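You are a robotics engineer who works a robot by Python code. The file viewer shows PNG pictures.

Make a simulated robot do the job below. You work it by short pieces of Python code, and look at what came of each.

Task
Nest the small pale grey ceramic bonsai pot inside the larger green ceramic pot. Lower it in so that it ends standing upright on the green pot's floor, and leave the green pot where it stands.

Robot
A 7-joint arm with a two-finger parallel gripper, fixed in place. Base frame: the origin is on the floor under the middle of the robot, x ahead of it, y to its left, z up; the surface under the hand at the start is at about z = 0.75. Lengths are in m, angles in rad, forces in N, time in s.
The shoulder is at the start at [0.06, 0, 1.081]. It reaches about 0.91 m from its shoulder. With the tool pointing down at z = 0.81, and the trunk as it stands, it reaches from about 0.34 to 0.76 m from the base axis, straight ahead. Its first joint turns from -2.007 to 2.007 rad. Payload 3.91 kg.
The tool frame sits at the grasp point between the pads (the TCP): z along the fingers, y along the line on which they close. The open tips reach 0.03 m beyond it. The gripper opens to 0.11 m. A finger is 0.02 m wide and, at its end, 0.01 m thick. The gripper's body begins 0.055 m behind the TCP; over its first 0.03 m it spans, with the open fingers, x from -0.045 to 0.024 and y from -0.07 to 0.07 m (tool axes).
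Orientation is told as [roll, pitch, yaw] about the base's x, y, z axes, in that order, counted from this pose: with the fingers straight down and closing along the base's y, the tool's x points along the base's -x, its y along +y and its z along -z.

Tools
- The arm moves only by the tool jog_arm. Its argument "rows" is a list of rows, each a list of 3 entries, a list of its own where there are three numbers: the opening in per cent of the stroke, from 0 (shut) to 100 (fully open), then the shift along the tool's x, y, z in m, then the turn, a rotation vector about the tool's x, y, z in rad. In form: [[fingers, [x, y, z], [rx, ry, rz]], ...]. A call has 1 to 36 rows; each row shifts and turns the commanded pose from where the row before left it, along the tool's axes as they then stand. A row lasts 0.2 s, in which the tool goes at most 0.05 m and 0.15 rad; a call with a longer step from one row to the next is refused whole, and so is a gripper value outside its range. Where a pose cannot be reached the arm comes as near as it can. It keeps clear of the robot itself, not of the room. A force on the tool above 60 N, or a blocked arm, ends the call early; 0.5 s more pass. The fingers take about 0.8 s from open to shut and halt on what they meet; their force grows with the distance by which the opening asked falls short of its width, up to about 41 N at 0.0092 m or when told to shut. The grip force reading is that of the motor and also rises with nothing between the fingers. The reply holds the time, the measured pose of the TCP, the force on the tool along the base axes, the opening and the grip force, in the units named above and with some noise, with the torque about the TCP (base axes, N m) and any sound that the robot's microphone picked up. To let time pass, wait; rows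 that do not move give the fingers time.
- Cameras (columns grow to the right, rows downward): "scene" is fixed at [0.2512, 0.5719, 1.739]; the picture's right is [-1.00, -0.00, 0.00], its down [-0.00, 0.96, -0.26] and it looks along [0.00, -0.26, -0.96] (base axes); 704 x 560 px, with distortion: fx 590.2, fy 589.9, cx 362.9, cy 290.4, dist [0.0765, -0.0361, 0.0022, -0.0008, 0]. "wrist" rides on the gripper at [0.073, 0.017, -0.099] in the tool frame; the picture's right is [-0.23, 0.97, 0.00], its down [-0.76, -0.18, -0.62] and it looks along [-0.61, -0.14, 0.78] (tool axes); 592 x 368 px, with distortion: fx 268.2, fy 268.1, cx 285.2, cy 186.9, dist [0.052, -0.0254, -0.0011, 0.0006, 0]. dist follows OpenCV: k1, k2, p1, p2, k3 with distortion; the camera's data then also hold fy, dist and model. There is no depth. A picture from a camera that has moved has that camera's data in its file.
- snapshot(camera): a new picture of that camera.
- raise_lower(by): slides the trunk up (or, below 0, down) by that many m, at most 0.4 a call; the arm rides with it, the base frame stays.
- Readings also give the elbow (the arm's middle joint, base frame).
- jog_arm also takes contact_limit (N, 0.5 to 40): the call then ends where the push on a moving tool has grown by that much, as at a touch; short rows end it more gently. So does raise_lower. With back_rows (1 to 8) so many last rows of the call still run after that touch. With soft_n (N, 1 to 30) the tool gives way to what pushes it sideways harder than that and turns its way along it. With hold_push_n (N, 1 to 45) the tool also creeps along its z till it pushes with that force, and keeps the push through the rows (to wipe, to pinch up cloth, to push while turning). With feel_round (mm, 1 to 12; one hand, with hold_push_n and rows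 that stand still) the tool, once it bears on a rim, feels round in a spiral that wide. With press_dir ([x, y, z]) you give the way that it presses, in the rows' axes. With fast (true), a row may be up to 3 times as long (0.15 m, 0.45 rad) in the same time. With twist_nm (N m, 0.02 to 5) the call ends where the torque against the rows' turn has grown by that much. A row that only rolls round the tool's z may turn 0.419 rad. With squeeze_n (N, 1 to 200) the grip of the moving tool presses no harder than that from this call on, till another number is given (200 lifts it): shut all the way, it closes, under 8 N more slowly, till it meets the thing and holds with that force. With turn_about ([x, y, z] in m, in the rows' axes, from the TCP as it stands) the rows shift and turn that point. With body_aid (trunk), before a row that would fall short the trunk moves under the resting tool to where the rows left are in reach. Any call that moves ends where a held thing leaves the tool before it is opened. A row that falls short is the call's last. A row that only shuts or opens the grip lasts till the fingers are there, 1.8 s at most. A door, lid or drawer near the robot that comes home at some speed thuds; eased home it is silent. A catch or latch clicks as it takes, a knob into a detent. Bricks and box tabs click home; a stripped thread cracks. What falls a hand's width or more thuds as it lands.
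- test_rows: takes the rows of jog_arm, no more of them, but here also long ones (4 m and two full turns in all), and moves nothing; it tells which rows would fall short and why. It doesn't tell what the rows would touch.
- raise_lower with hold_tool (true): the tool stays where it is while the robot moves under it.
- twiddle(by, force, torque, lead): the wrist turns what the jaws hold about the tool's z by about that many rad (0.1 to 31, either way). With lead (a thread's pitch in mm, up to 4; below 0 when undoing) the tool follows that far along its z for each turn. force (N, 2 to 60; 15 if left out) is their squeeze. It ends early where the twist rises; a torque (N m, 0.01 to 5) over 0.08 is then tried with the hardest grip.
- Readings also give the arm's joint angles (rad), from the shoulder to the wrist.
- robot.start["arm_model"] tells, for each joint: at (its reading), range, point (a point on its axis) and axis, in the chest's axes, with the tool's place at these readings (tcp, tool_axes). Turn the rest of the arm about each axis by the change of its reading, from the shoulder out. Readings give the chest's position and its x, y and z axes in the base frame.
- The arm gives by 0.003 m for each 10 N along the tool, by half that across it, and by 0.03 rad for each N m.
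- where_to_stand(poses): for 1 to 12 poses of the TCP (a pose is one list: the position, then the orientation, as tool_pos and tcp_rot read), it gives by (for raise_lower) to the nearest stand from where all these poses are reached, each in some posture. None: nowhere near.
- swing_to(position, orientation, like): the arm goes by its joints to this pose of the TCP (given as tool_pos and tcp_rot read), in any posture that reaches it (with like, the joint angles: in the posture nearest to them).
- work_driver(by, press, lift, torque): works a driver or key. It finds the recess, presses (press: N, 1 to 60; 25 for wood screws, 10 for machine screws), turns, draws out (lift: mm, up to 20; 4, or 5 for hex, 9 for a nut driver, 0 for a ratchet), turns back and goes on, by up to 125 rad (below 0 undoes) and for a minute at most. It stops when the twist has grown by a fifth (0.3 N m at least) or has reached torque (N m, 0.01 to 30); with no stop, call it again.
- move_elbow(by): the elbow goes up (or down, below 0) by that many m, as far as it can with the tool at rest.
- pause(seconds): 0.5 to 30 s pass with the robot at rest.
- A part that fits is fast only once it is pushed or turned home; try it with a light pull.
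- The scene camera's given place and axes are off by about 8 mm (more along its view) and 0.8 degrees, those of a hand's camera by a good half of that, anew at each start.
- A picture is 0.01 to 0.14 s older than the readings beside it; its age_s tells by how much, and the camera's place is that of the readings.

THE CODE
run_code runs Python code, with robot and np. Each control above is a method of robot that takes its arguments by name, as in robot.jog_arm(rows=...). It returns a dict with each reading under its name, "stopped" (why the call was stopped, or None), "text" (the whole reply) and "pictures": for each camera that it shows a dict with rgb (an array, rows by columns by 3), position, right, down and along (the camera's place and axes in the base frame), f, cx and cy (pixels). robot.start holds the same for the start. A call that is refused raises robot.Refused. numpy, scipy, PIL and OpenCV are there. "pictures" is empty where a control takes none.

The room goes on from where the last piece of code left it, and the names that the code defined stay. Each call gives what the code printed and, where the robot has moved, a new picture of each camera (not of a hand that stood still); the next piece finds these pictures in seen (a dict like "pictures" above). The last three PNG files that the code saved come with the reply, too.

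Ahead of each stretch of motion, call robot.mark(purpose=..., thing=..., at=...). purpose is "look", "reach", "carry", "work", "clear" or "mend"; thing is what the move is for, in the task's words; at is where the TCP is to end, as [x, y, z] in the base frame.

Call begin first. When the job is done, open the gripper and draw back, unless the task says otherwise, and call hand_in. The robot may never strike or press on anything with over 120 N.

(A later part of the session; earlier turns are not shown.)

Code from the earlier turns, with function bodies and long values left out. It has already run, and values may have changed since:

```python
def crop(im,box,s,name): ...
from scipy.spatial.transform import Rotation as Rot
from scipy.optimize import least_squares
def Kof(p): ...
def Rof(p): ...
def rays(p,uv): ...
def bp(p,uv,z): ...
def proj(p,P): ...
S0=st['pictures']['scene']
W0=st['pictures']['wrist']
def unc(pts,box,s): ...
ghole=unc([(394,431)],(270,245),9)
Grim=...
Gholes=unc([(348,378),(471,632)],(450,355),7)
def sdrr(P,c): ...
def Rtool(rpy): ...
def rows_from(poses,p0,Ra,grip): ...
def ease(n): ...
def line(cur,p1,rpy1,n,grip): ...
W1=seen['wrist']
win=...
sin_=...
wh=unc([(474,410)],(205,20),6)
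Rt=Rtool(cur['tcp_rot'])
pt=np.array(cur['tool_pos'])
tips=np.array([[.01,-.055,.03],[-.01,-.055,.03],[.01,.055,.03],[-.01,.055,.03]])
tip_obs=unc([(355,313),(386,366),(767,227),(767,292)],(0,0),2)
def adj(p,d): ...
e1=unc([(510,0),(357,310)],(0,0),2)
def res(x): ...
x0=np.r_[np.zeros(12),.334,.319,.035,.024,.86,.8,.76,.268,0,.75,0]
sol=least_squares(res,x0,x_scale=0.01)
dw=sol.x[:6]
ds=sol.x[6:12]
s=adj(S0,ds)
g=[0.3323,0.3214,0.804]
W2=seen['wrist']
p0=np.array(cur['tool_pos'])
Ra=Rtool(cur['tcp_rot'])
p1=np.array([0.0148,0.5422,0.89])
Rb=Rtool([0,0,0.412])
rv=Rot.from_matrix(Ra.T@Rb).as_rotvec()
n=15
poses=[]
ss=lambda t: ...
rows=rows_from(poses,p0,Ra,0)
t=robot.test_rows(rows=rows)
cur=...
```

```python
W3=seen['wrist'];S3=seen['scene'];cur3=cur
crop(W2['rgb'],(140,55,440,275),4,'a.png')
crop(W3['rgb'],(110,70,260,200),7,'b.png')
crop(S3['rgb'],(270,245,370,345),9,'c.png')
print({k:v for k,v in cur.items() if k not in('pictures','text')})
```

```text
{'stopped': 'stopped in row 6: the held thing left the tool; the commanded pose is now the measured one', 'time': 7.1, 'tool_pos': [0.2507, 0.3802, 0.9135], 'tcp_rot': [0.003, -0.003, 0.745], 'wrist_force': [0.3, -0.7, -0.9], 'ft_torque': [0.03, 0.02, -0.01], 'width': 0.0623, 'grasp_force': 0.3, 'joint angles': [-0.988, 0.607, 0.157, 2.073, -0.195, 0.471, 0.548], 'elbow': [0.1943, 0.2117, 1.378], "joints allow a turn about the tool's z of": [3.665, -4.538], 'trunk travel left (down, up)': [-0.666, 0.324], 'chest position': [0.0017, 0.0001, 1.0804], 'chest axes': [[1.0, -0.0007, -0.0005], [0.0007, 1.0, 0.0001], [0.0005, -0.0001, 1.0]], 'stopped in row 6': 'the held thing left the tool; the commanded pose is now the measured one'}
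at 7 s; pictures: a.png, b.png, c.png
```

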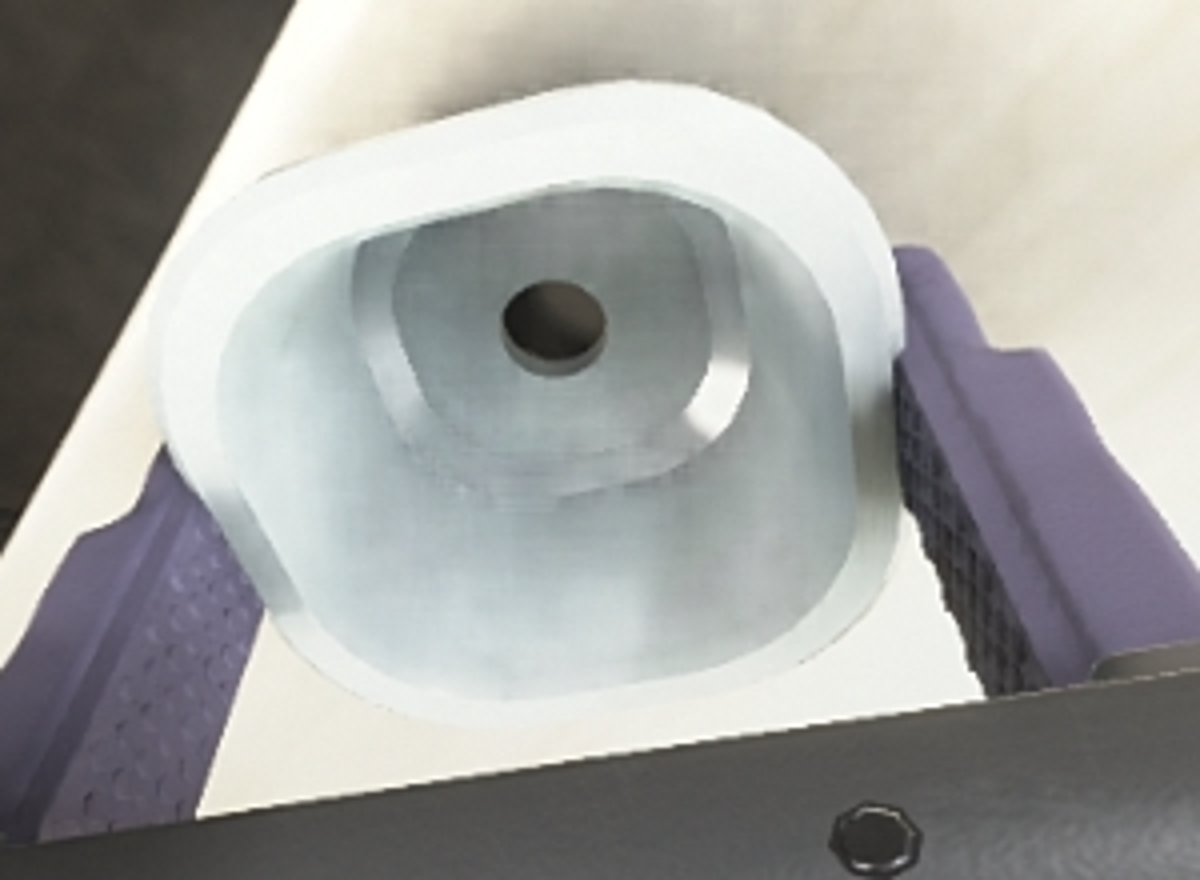

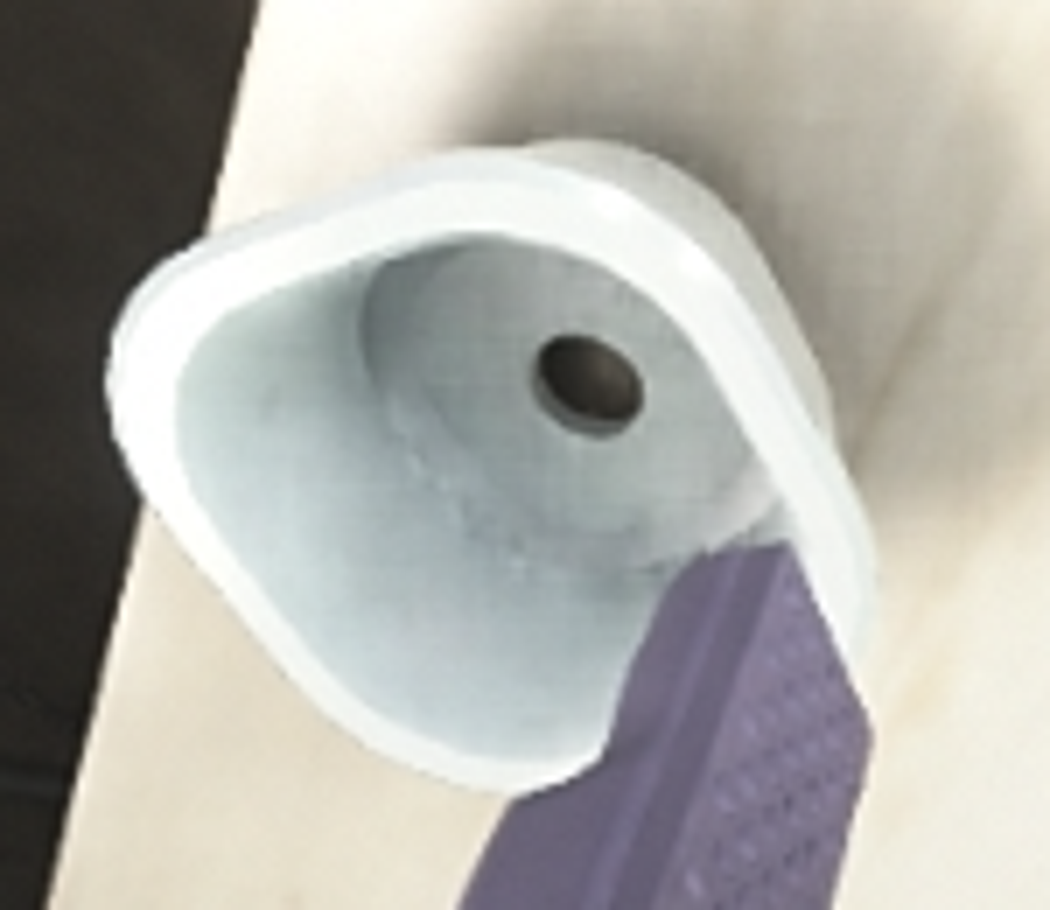

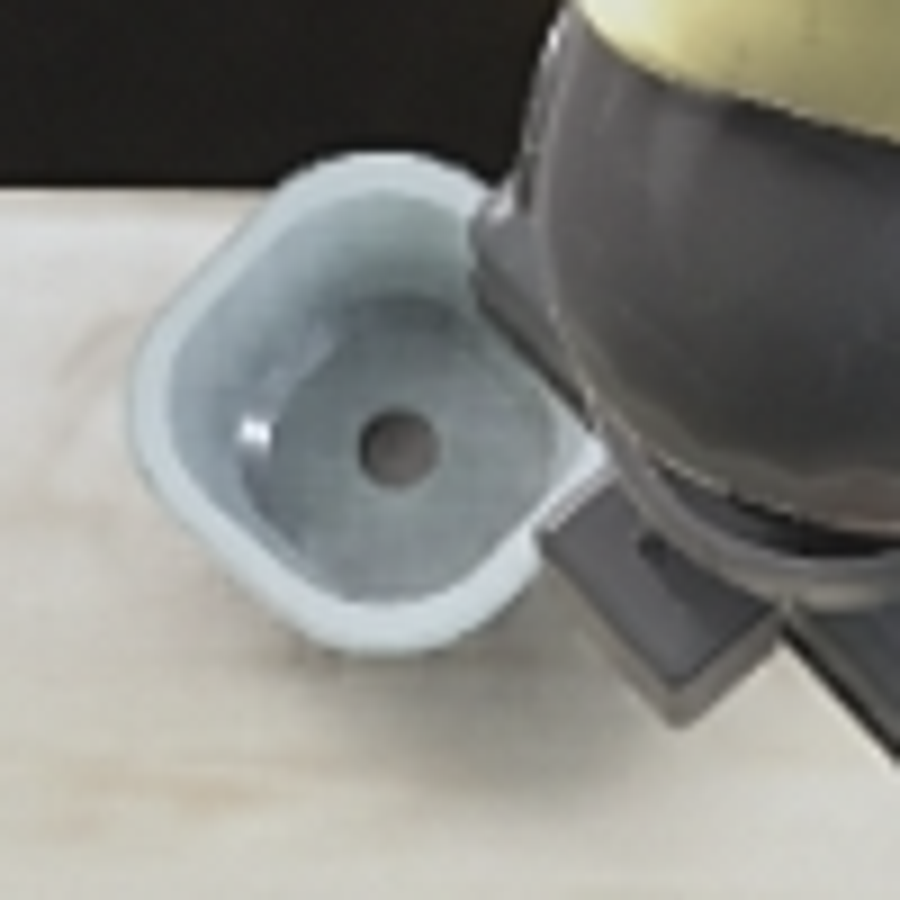

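```python
win2=unc([(610,177),(690,192),(760,235),(820,300),(845,370),(855,460),(852,540),(820,605),(740,660),(620,688),(510,701),(420,692),(350,658),(300,605),(245,505),(220,420),(222,350),(260,287),(340,240),(450,208),(540,184)],(140,55),4)
h2=unc([(554,328)],(140,55),4)
win3=unc([(480,231),(560,243),(630,280),(690,338),(735,410),(780,490),(560,762),(490,757),(400,725),(330,675),(260,585),(195,495),(176,420),(190,350),(245,300),(330,268),(410,242)],(110,70),7)
h3=unc([(588,386)],(110,70),7)
hs3=unc([(399,450)],(270,245),9)
for z in (0.785,0.79,0.795,0.80,0.805):
    for n,p,u in(('w1',W1,win),('w2',W2,win2),('w3',W3,win3)):
        P=bp(adj(p,dw),u,z); r=least_squares(lambda c:sdrr(P,c),[*P[:,:2].mean(0),.04,.04,.02,0.8]); print(n,z,r.x,round(np.abs(r.fun).max(),4))
for z in(0.75,0.755,0.76,0.765):
    print(z,bp(adj(W1,dw),wh,z),bp(adj(W2,dw),h2,z),bp(adj(W3,dw),h3,z),bp(adj(S0,ds),hs3,z))
```

```text
w1 0.785 [0.3365 0.3242 0.0374 0.0373 0.0267 0.8704] 0.0004
w2 0.785 [0.3408 0.3281 0.0402 0.0402 0.0305 0.874 ] 0.0007
w3 0.785 [0.3407 0.324  0.0376 0.0371 0.0271 0.8403] 0.0003
w1 0.79 [0.3348 0.323  0.0365 0.0364 0.0261 0.8704] 0.0004
w2 0.79 [0.3377 0.326  0.0384 0.0384 0.0292 0.874 ] 0.0007
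w3 0.79 [0.3372 0.3244 0.0367 0.0362 0.0265 0.8403] 0.0003
w1 0.795 [0.3331 0.3219 0.0356 0.0355 0.0254 0.8704] 0.0004
w2 0.795 [0.3346 0.324  0.0367 0.0367 0.0279 0.874 ] 0.0006
w3 0.795 [0.3337 0.3249 0.0359 0.0354 0.0259 0.8403] 0.0003
w1 0.8 [0.3314 0.3208 0.0346 0.0346 0.0247 0.8704] 0.0004
w2 0.8 [0.3315 0.3219 0.0349 0.0349 0.0266 0.874 ] 0.0006
w3 0.8 [0.3301 0.3254 0.035  0.0346 0.0253 0.8403] 0.0003
w1 0.805 [0.3297 0.3197 0.0337 0.0336 0.0241 0.8704] 0.0004
w2 0.805 [0.3284 0.3198 0.0332 0.0332 0.0253 0.874 ] 0.0006
w3 0.805 [0.3266 0.3259 0.0342 0.0338 0.0247 0.8403] 0.0003
0.75 [[0.3346 0.3227 0.75  ]] [[0.3361 0.3252 0.75  ]] [[0.3367 0.3246 0.75  ]] [[0.3325 0.3231 0.75  ]]
0.755 [[0.3332 0.3217 0.755 ]] [[0.3339 0.3237 0.755 ]] [[0.3337 0.325  0.755 ]] [[0.3321 0.3243 0.755 ]]
0.76 [[0.3318 0.3208 0.76  ]] [[0.3317 0.3222 0.76  ]] [[0.3308 0.3254 0.76  ]] [[0.3317 0.3256 0.76  ]]
0.765 [[0.3304 0.3199 0.765 ]] [[0.3295 0.3207 0.765 ]] [[0.3278 0.3258 0.765 ]] [[0.3313 0.3269 0.765 ]]
at 7 s; pictures: none, as the robot has not moved
```

```python
g=np.array([0.3303,0.3251,0.796])
p0=np.array(cur['tool_pos']);Ra=Rtool(cur['tcp_rot']);Rb=Rtool([0,0,0.843]);rv=Rot.from_matrix(Ra.T@Rb).as_rotvec()
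n=11;poses=[]
for i in range(1,n+1):
    t=i/n;s_=ss(t/0.55)
    q=p0+s_*(g-p0);q[2]=p0[2]+(g[2]-p0[2])*ss((t-0.2)/0.8)
    poses.append((q,Ra@Rot.from_rotvec(s_*rv).as_matrix()))
print(np.array([q for q,_ in poses]))
rows=rows_from(poses,p0,Ra,100)+[[100,[0,0,0],[0,0,0]],[0,[0,0,0],[0,0,0]],[0,[0,0,0],[0,0,0]],[0,[0,0,0],[0,0,0]]]
robot.mark(purpose="mend",thing="small pale grey ceramic bonsai pot",at=[float(v) for v in g])
cur=robot.jog_arm(rows=rows,squeeze_n=40);print(cur['text'])
```

```text
[[0.2565 0.3762 0.9135]
 [0.271  0.3661 0.9135]
 [0.29   0.353  0.9108]
 [0.3091 0.3398 0.9008]
 [0.3239 0.3295 0.8854]
 [0.3303 0.3251 0.8667]
 [0.3303 0.3251 0.8468]
 [0.3303 0.3251 0.8277]
 [0.3303 0.3251 0.8114]
 [0.3303 0.3251 0.8002]
 [0.3303 0.3251 0.796 ]]
time: 12.1
tool_pos: [0.3278, 0.3238, 0.7964]
tcp_rot: [0.001, -0.001, 0.838]
wrist_force: [1.0, 0.5, -0.6]
mean force: [-0.15, -0.11, 0.19]
ft_torque: [-0.01, 0.0, 0.01]
width: 0.0804
grasp_force: 40.7
joint angles: [-0.819, 0.881, 0.08, 2.066, -0.309, 0.206, 0.335]
elbow: [0.2791, 0.2386, 1.3001]
joints allow a turn about the tool's z of: [4.189, -4.189]
trunk travel left (down, up): [-0.666, 0.324]
chest position: [-0.0009, -0.0004, 1.0812]
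chest axes: [[1.0, -0.0001, -0.0003], [0.0001, 1.0, -0.0002], [0.0003, 0.0002, 1.0]]
at 12 s; pictures: scene, wrist
```

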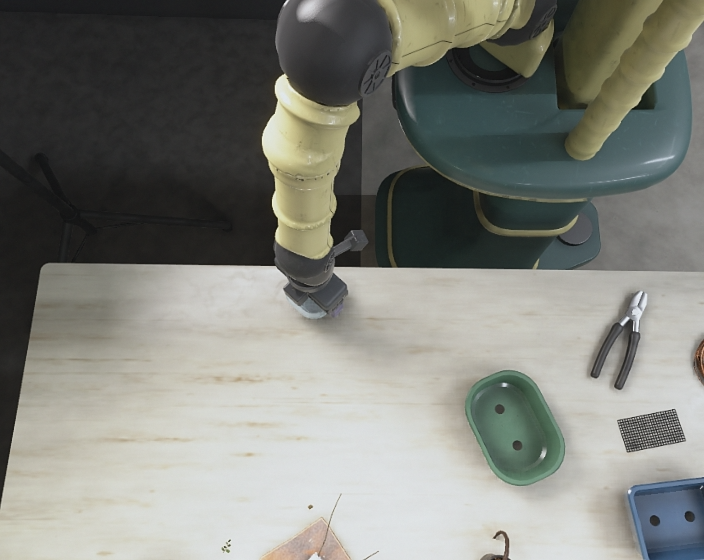

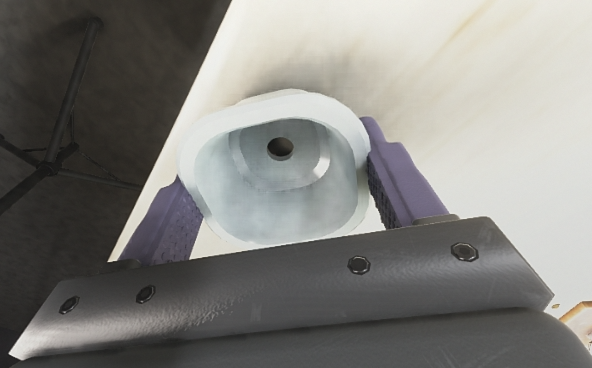

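```python
W4=seen['wrist'];cur4=cur
robot.mark(purpose="carry",thing="small pale grey ceramic bonsai pot",at=[0.0148,0.5422,0.806])
rows=[[0,[0,0,-d],[0,0,0]] for d in(0.002,0.004,0.006,0.005,0.003,0,0,0)]
cur=robot.jog_arm(rows=rows);print(cur['text'])
W5=robot.snapshot(camera='wrist')['pictures']['wrist']
crop(W4['rgb'],(140,55,440,275),3,'a.png');crop(W5['rgb'],(140,55,440,275),3,'b.png')
```

```text
time: 14.6
tool_pos: [0.327, 0.326, 0.8165]
tcp_rot: [0.001, 0.001, 0.838]
wrist_force: [-0.3, 0.0, -1.4]
mean force: [0.0, -0.13, -2.66]
ft_torque: [0.01, 0.04, 0.03]
width: 0.0804
grasp_force: 41.2
joint angles: [-0.806, 0.834, 0.098, 2.075, -0.302, 0.246, 0.328]
elbow: [0.2742, 0.2272, 1.3167]
joints allow a turn about the tool's z of: [4.014, -4.189]
trunk travel left (down, up): [-0.666, 0.324]
chest position: [-0.001, -0.0002, 1.0812]
chest axes: [[1.0, 0.0001, -0.0002], [-0.0001, 1.0, -0.0004], [0.0002, 0.0004, 1.0]]
at 15 s; pictures: scene, wrist, a.png, b.png
```

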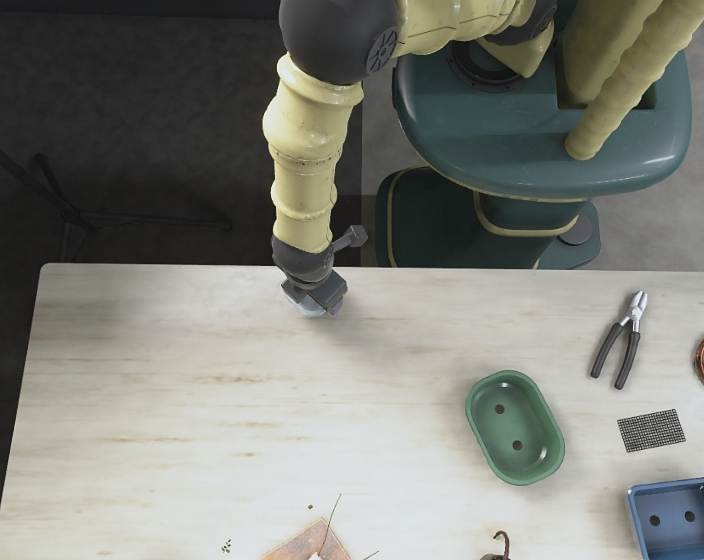

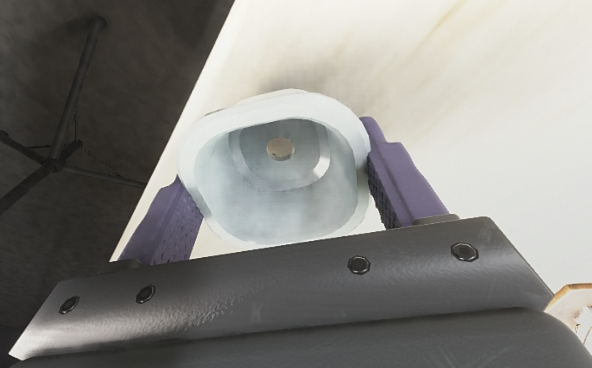

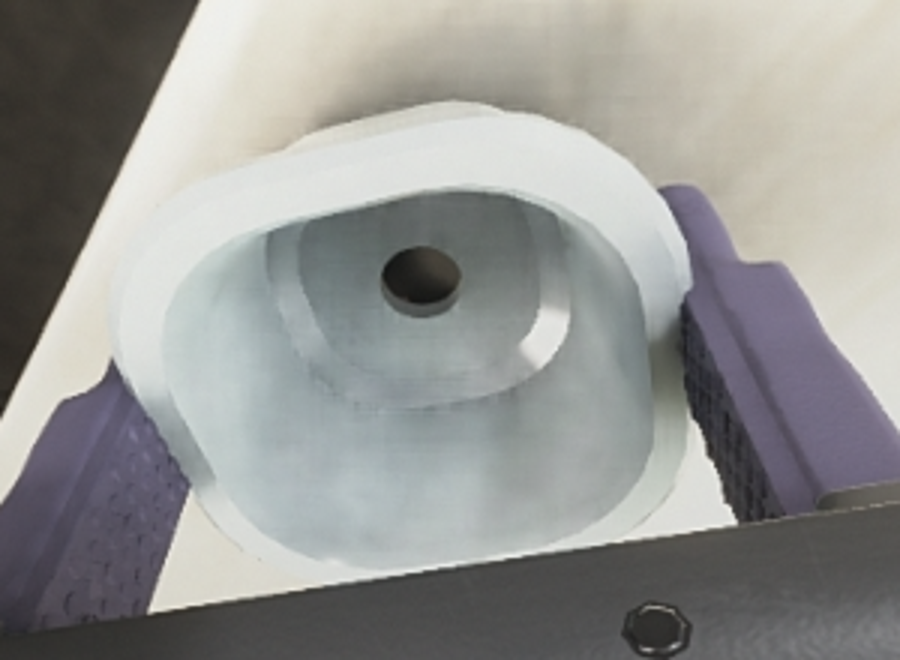

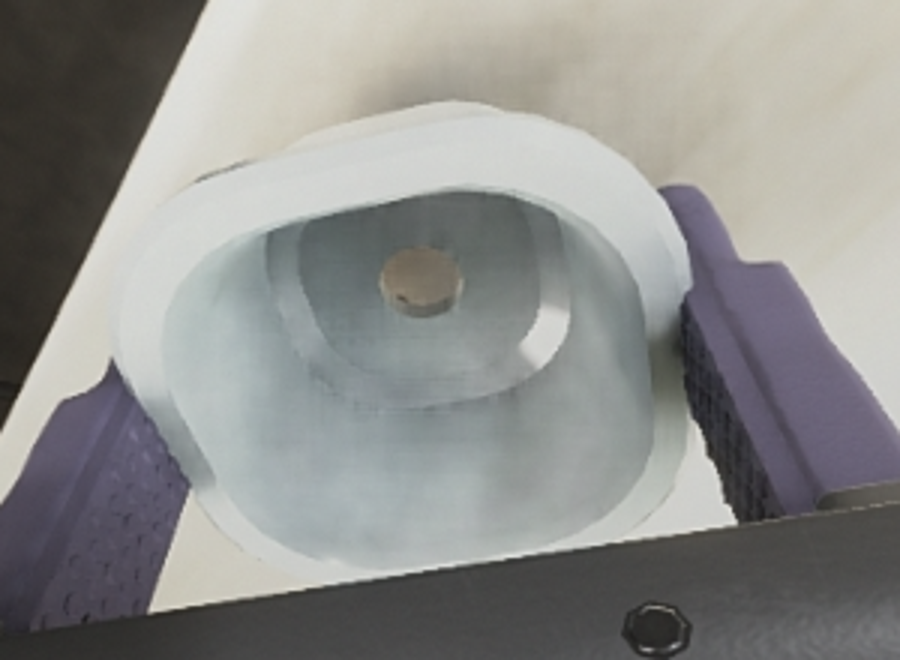

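```python
p0=np.array(cur['tool_pos']);Ra=Rtool(cur['tcp_rot']);p1=np.array([0.0135,0.5418,0.878]);Rb=Rtool([0,0,0.412])
rv=Rot.from_matrix(Ra.T@Rb).as_rotvec()
n=19;poses=[]
for i in range(1,n+1):
    t=i/n; s_=ss(t)
    q=p0+s_*(p1-p0);q[2]=p0[2]+(p1[2]-p0[2])*ss(t/0.55)
    poses.append((q,Ra@Rot.from_rotvec(s_*rv).as_matrix()))
rows=rows_from(poses,p0,Ra,0)
t=robot.test_rows(rows=rows);print(t['text'])
if 'every row is in reach' in t['text']:
    robot.mark(purpose="carry",thing="small pale grey ceramic bonsai pot",at=[0.0135,0.5418,0.806])
    cur=robot.jog_arm(rows=rows);print(cur['text'])
W6=robot.snapshot(camera='wrist')['pictures']['wrist'];cur6=cur
crop(W6['rgb'],(100,0,480,280),3,'a.png')
```

```text
every row is in reach
time: 19.5
tool_pos: [0.0112, 0.5391, 0.8755]
tcp_rot: [-0.004, -0.003, 0.417]
wrist_force: [-0.7, 0.0, -2.4]
ft_torque: [-0.01, 0.01, -0.02]
width: 0.0804
grasp_force: 41.2
joint angles: [-1.686, 0.866, -0.042, 1.614, 0.047, 0.663, 1.206]
elbow: [0.0229, 0.3165, 1.3033]
joints allow a turn about the tool's z of: [1.047, -5.061]
trunk travel left (down, up): [-0.666, 0.324]
chest position: [-0.0012, 0.0001, 1.081]
chest axes: [[1.0, 0.0021, 0.0007], [-0.0021, 1.0, -0.0004], [-0.0007, 0.0004, 1.0]]
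at 19 s; pictures: scene, wrist, a.png
```

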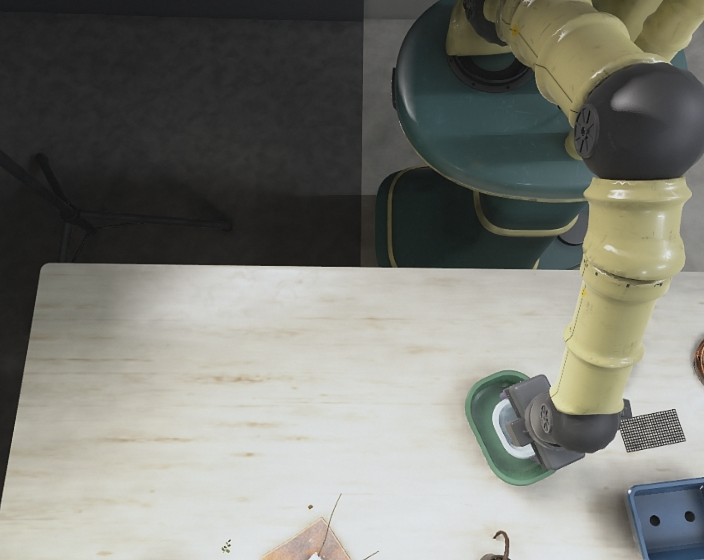

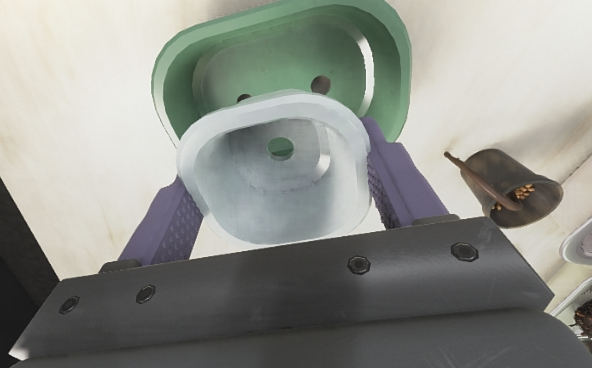

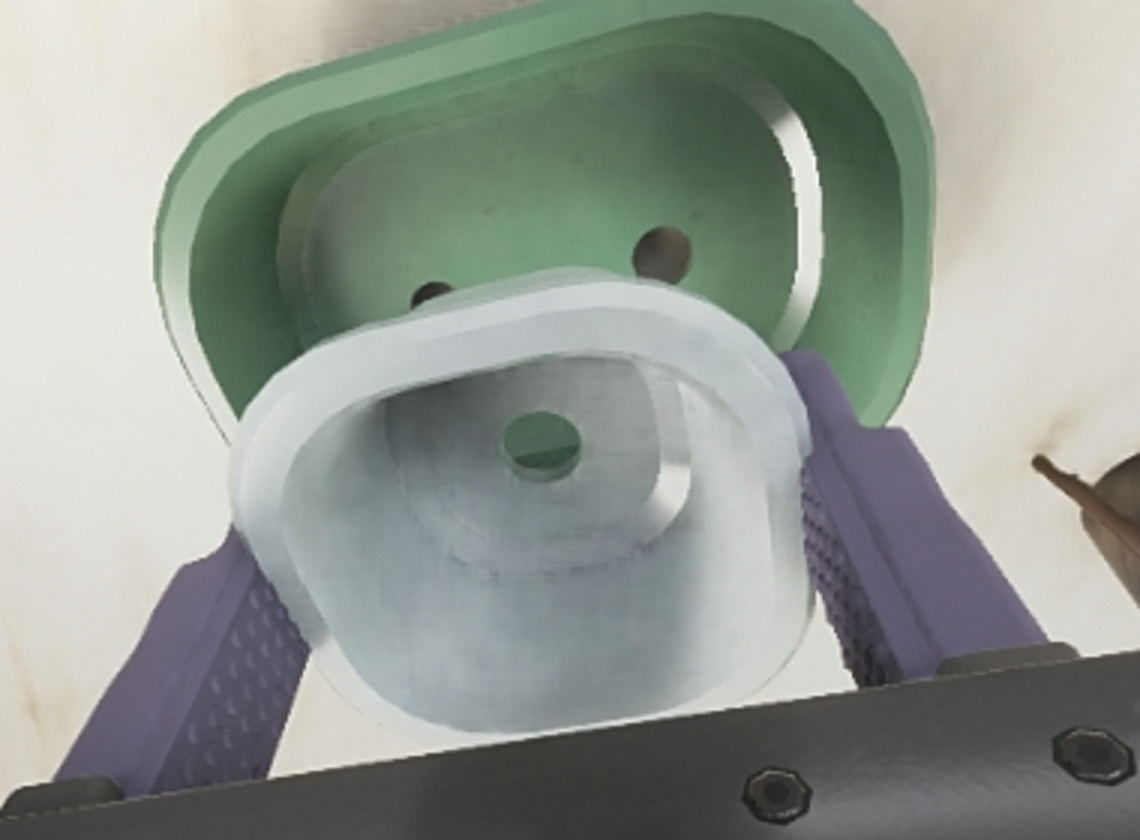

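```python
Gin=unc([(238,418),(205,355),(190,295),(192,232),(218,175),(270,133),(335,108),(450,77),(560,44),(630,22),(700,13),(765,23),(825,53),(868,97),(895,155),(903,215),(901,290),(893,350),(877,400)],(100,0),3)
Gh=unc([(662,256),(436,306)],(100,0),3)
Gfl=unc([(320,335),(302,265),(312,215),(350,160),(420,125),(600,70),(700,68),(755,105),(785,160),(796,230),(793,290),(775,340)],(100,0),3)
Gsin=unc([(410,138),(475,149),(535,185),(582,235),(660,380),(750,550),(771,615),(770,685),(748,755),(700,805),(610,850),(555,870),(490,879),(420,866),(355,828),(305,770),(225,610),(160,470),(143,370),(155,300),(195,238),(250,197),(345,150)],(450,355),7)
w6=adj(W6,dw);s=adj(S0,ds)
for z in(0.79,0.795,0.80,0.805,0.81):
    for nme,c,u in(('w',w6,Gin),('s',s,Gsin)):
        P=bp(c,u,z); r=least_squares(lambda c:np.r_[sdrr(P,c),(c[2]-c[3]-0.0223)],[0.015,0.542,.076,.054,.04,2.0]); print(nme,z,r.x,round(np.abs(r.fun).max(),4))
for z in(0.755,0.76,0.765): 
    P=bp(w6,Gh,z);print(z,P.mean(0),np.linalg.norm(P[0]-P[1]),np.arctan2(*(P[0]-P[1])[[1,0]]))
P=bp(w6,Gfl,0.762); r=least_squares(lambda c:np.r_[sdrr(P,c),(c[2]-c[3]-0.0223)*.3],[0.015,0.542,.06,.04,.03,2.0]);print('floor',r.x)
# held pot in the tool frame
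hin=unc([(580,350),(650,360),(710,398),(752,445),(770,510),(774,590),(755,645),(715,685),(520,735),(440,727),(385,703),(335,645),(295,570),(280,510),(293,455),(335,412),(420,383),(510,360)],(100,0),3)
p6=np.array(cur6['tool_pos']);R6=Rtool(cur6['tcp_rot'])
P=bp(w6,hin,p6[2]+0.0045); r=least_squares(lambda c:sdrr(P,c),[*P[:,:2].mean(0),.035,.035,.025,0.4]);print('held',r.x,r.x[:2]-p6[:2])
print(bp(w6,unc([(541,446)],(100,0),3),p6[2]-0.0365)-p6)
# finger outline on its near side x=+0.01
d=rays(w6,unc([(795,352),(822,355),(858,425),(903,429),(945,505),(1045,635)],(100,0),3))@R6;o=R6.T@(w6['position']-p6)
print(o+d*((0.01-o[0])/d[:,0])[:,None])
```

```text
w 0.79 [0.0162 0.5414 0.0814 0.0593 0.0482 1.9848] 0.0006
s 0.79 [0.0124 0.5425 0.0778 0.0556 0.0453 1.9876] 0.001
w 0.795 [0.0137 0.541  0.0793 0.0573 0.0468 1.9844] 0.0006
s 0.795 [0.0136 0.5427 0.0775 0.0553 0.0451 1.9876] 0.001
w 0.8 [0.0111 0.5405 0.0771 0.0553 0.0455 1.984 ] 0.0007
s 0.8 [0.0149 0.5429 0.0771 0.055  0.0449 1.9876] 0.001
w 0.805 [0.0086 0.54   0.0749 0.0534 0.0441 1.9834] 0.0009
s 0.805 [0.0162 0.5431 0.0767 0.0547 0.0447 1.9876] 0.0009
w 0.81 [0.0061 0.5396 0.0728 0.0514 0.0427 1.9827] 0.001
s 0.81 [0.0174 0.5432 0.0763 0.0544 0.0444 1.9876] 0.0009
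0.755 [0.0123 0.5401 0.755 ] 0.06282022950516991 1.9746842376490876
0.76 [0.0106 0.5398 0.76  ] 0.061384260466291606 1.9746842376490872
0.765 [0.0088 0.5395 0.765 ] 0.0599482914274133 1.9746842376490874
floor [0.012  0.5408 0.0639 0.0446 0.0387 2.0255]
held [0.0127 0.5396 0.0353 0.0352 0.0268 0.413 ] [0.0015 0.0005]
[[ 0.0023  0.0009 -0.0365]]
[[ 0.01    0.0466  0.0281]
 [ 0.01    0.0502  0.0251]
 [ 0.01    0.0494  0.0024]
 [ 0.01    0.0544 -0.0008]
 [ 0.01    0.0534 -0.0187]
 [ 0.01    0.0544 -0.0412]]
at 19 s; pictures: none, as the robot has not moved
```

```python
p0=np.array(cur['tool_pos']);Ra=Rtool(cur['tcp_rot']);Rb=Rtool([0,0,0.414]);rv=Rot.from_matrix(Ra.T@Rb).as_rotvec()
xy=np.array([0.0102,0.5401])
poses=[]
for s_ in (1/3,2/3,1):
    poses.append((p0+s_*(np.r_[xy,0.8175]-p0),Ra@Rot.from_rotvec(s_*rv).as_matrix()))
for z in [0.8145,0.812]+list(np.arange(0.8105,0.799,-0.0015)):
    poses.append((np.r_[xy,z],Rb))
rows=rows_from(poses,p0,Ra,0)
robot.mark(purpose="carry",thing="small pale grey ceramic bonsai pot",at=[0.0102,0.5401,0.807])
cur=robot.jog_arm(rows=rows,contact_limit=4);print(cur['text'])
```

```text
time: 24.1
tool_pos: [0.013, 0.5406, 0.8066]
tcp_rot: [-0.001, 0.005, 0.416]
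wrist_force: [0.4, -0.1, -0.9]
ft_torque: [0.0, -0.01, -0.03]
width: 0.0804
grasp_force: 41.4
joint angles: [-1.676, 1.004, -0.03, 1.587, 0.056, 0.553, 1.197]
elbow: [0.0255, 0.3465, 1.2606]
joints allow a turn about the tool's z of: [1.047, -5.061]
trunk travel left (down, up): [-0.666, 0.324]
chest position: [-0.0002, 0.0008, 1.082]
chest axes: [[1.0, 0.0, 0.0], [0.0, 1.0, -0.0003], [0.0, 0.0003, 1.0]]
stopped in row 12: the force on the tool changed by as much as was asked; the commanded pose now lies on the row's line, as far along as the tool got
at 24 s; pictures: scene, wrist
```

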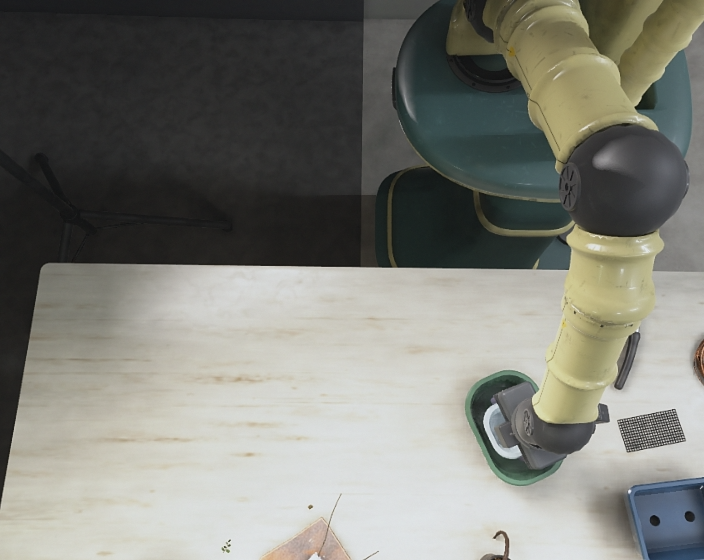

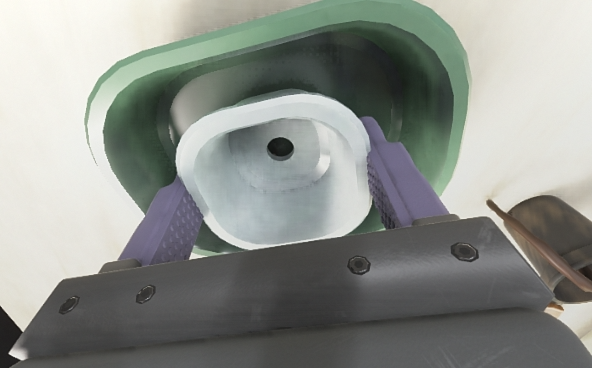

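```python
W7=seen['wrist']
p0=np.array(cur['tool_pos']);up=[float(p0[0]),float(p0[1]),0.93]
robot.mark(purpose="clear",thing="small pale grey ceramic bonsai pot",at=up)
Ra=Rtool(cur['tcp_rot'])
poses=[(p0+ss(i/7)*(np.array(up)-p0),Ra) for i in range(1,8)]
rows=[[89,[0,0,0],[0,0,0]]]+rows_from(poses,p0,Ra,[89,89,89,89,100,100,100])
cur=robot.jog_arm(rows=rows);print(cur['text'])
W8=robot.snapshot(camera='wrist')['pictures']['wrist'];S8=robot.snapshot(camera='scene')['pictures']['scene']
crop(W8['rgb'],(150,0,420,180),4,'a.png');crop(S8['rgb'],(450,355,590,500),7,'b.png')
```

```text
time: 26.5
tool_pos: [0.0106, 0.5405, 0.9317]
tcp_rot: [0.0, 0.005, 0.416]
wrist_force: [-0.6, 0.0, 0.5]
ft_torque: [0.0, 0.01, -0.02]
width: 0.1099
grasp_force: 0.0
joint angles: [-1.684, 0.773, -0.04, 1.595, 0.047, 0.773, 1.206]
elbow: [0.03, 0.2934, 1.3348]
joints allow a turn about the tool's z of: [0.873, -5.061]
trunk travel left (down, up): [-0.666, 0.324]
chest position: [-0.0001, 0.0008, 1.0821]
chest axes: [[1.0, -0.0002, -0.0001], [0.0002, 1.0, -0.0002], [0.0001, 0.0002, 1.0]]
at 26 s; pictures: scene, wrist, a.png, b.png
```

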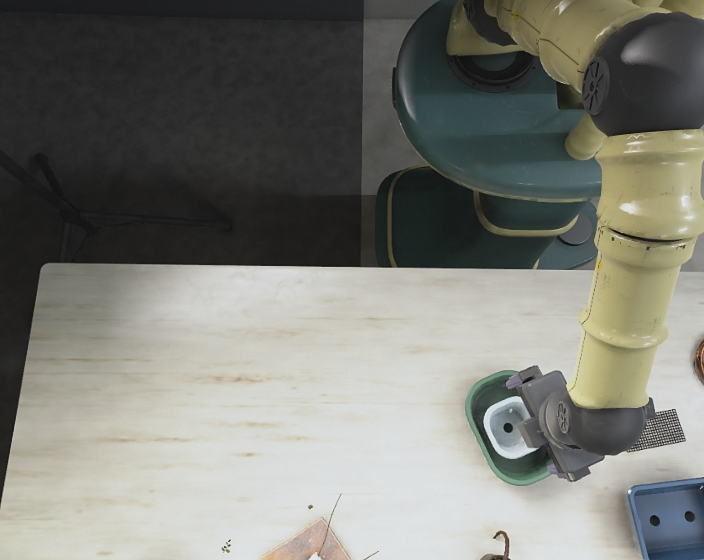

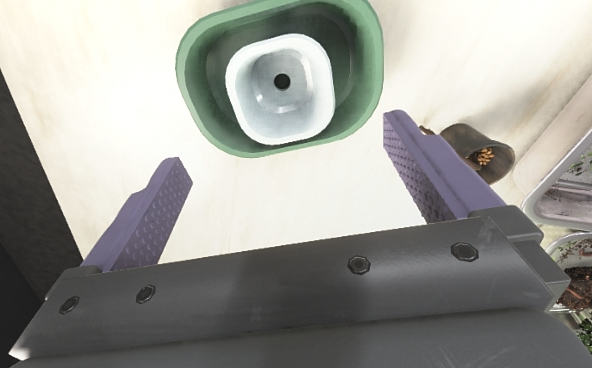

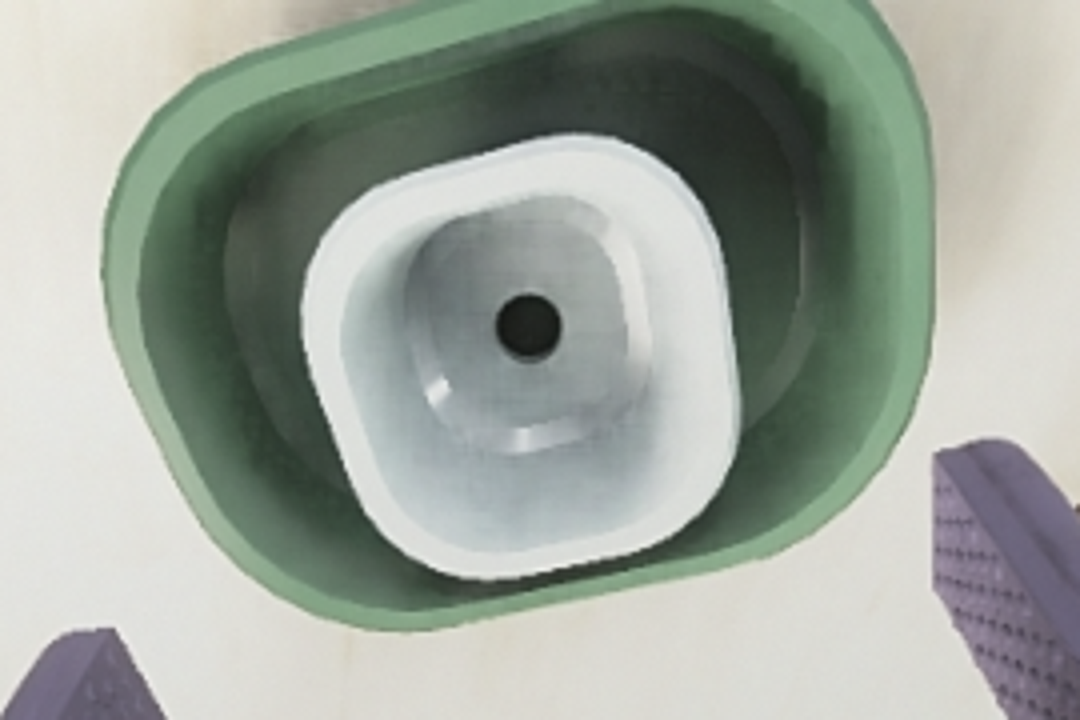

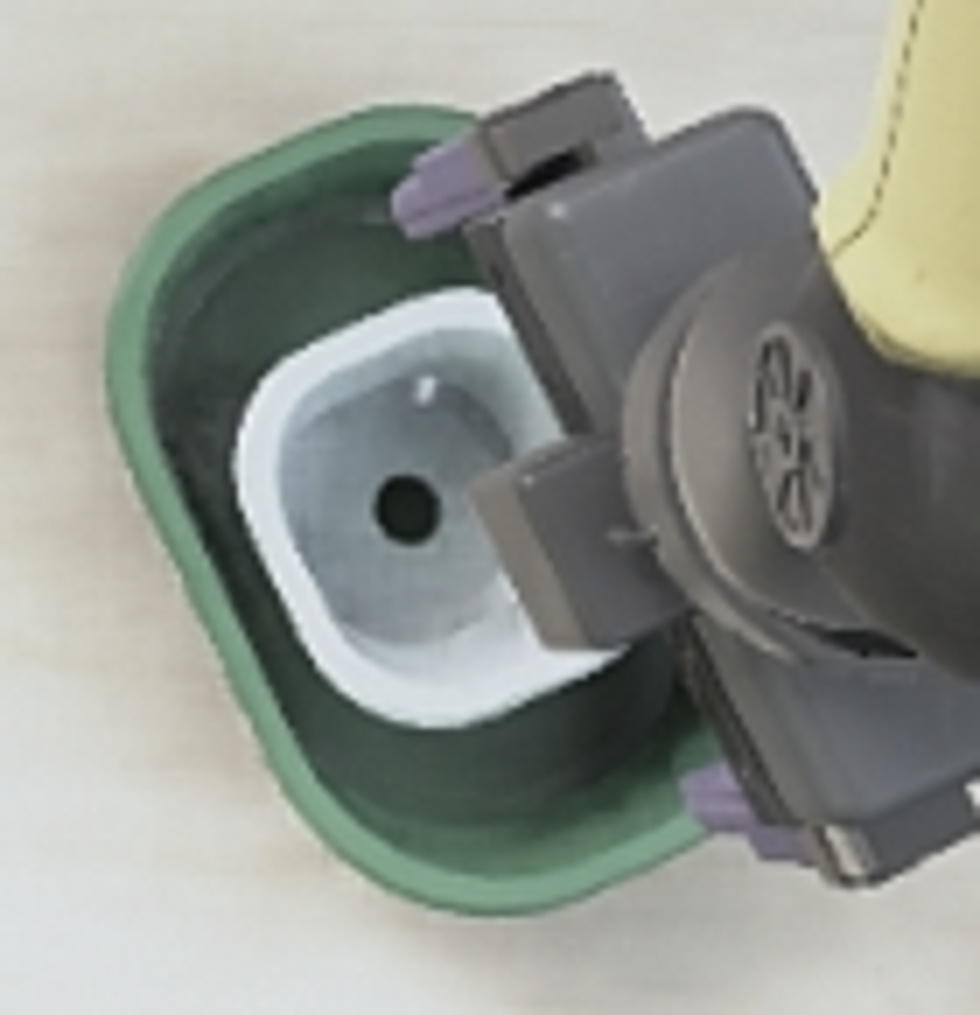

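Request:
hand_in()

```text
Handed in.
```

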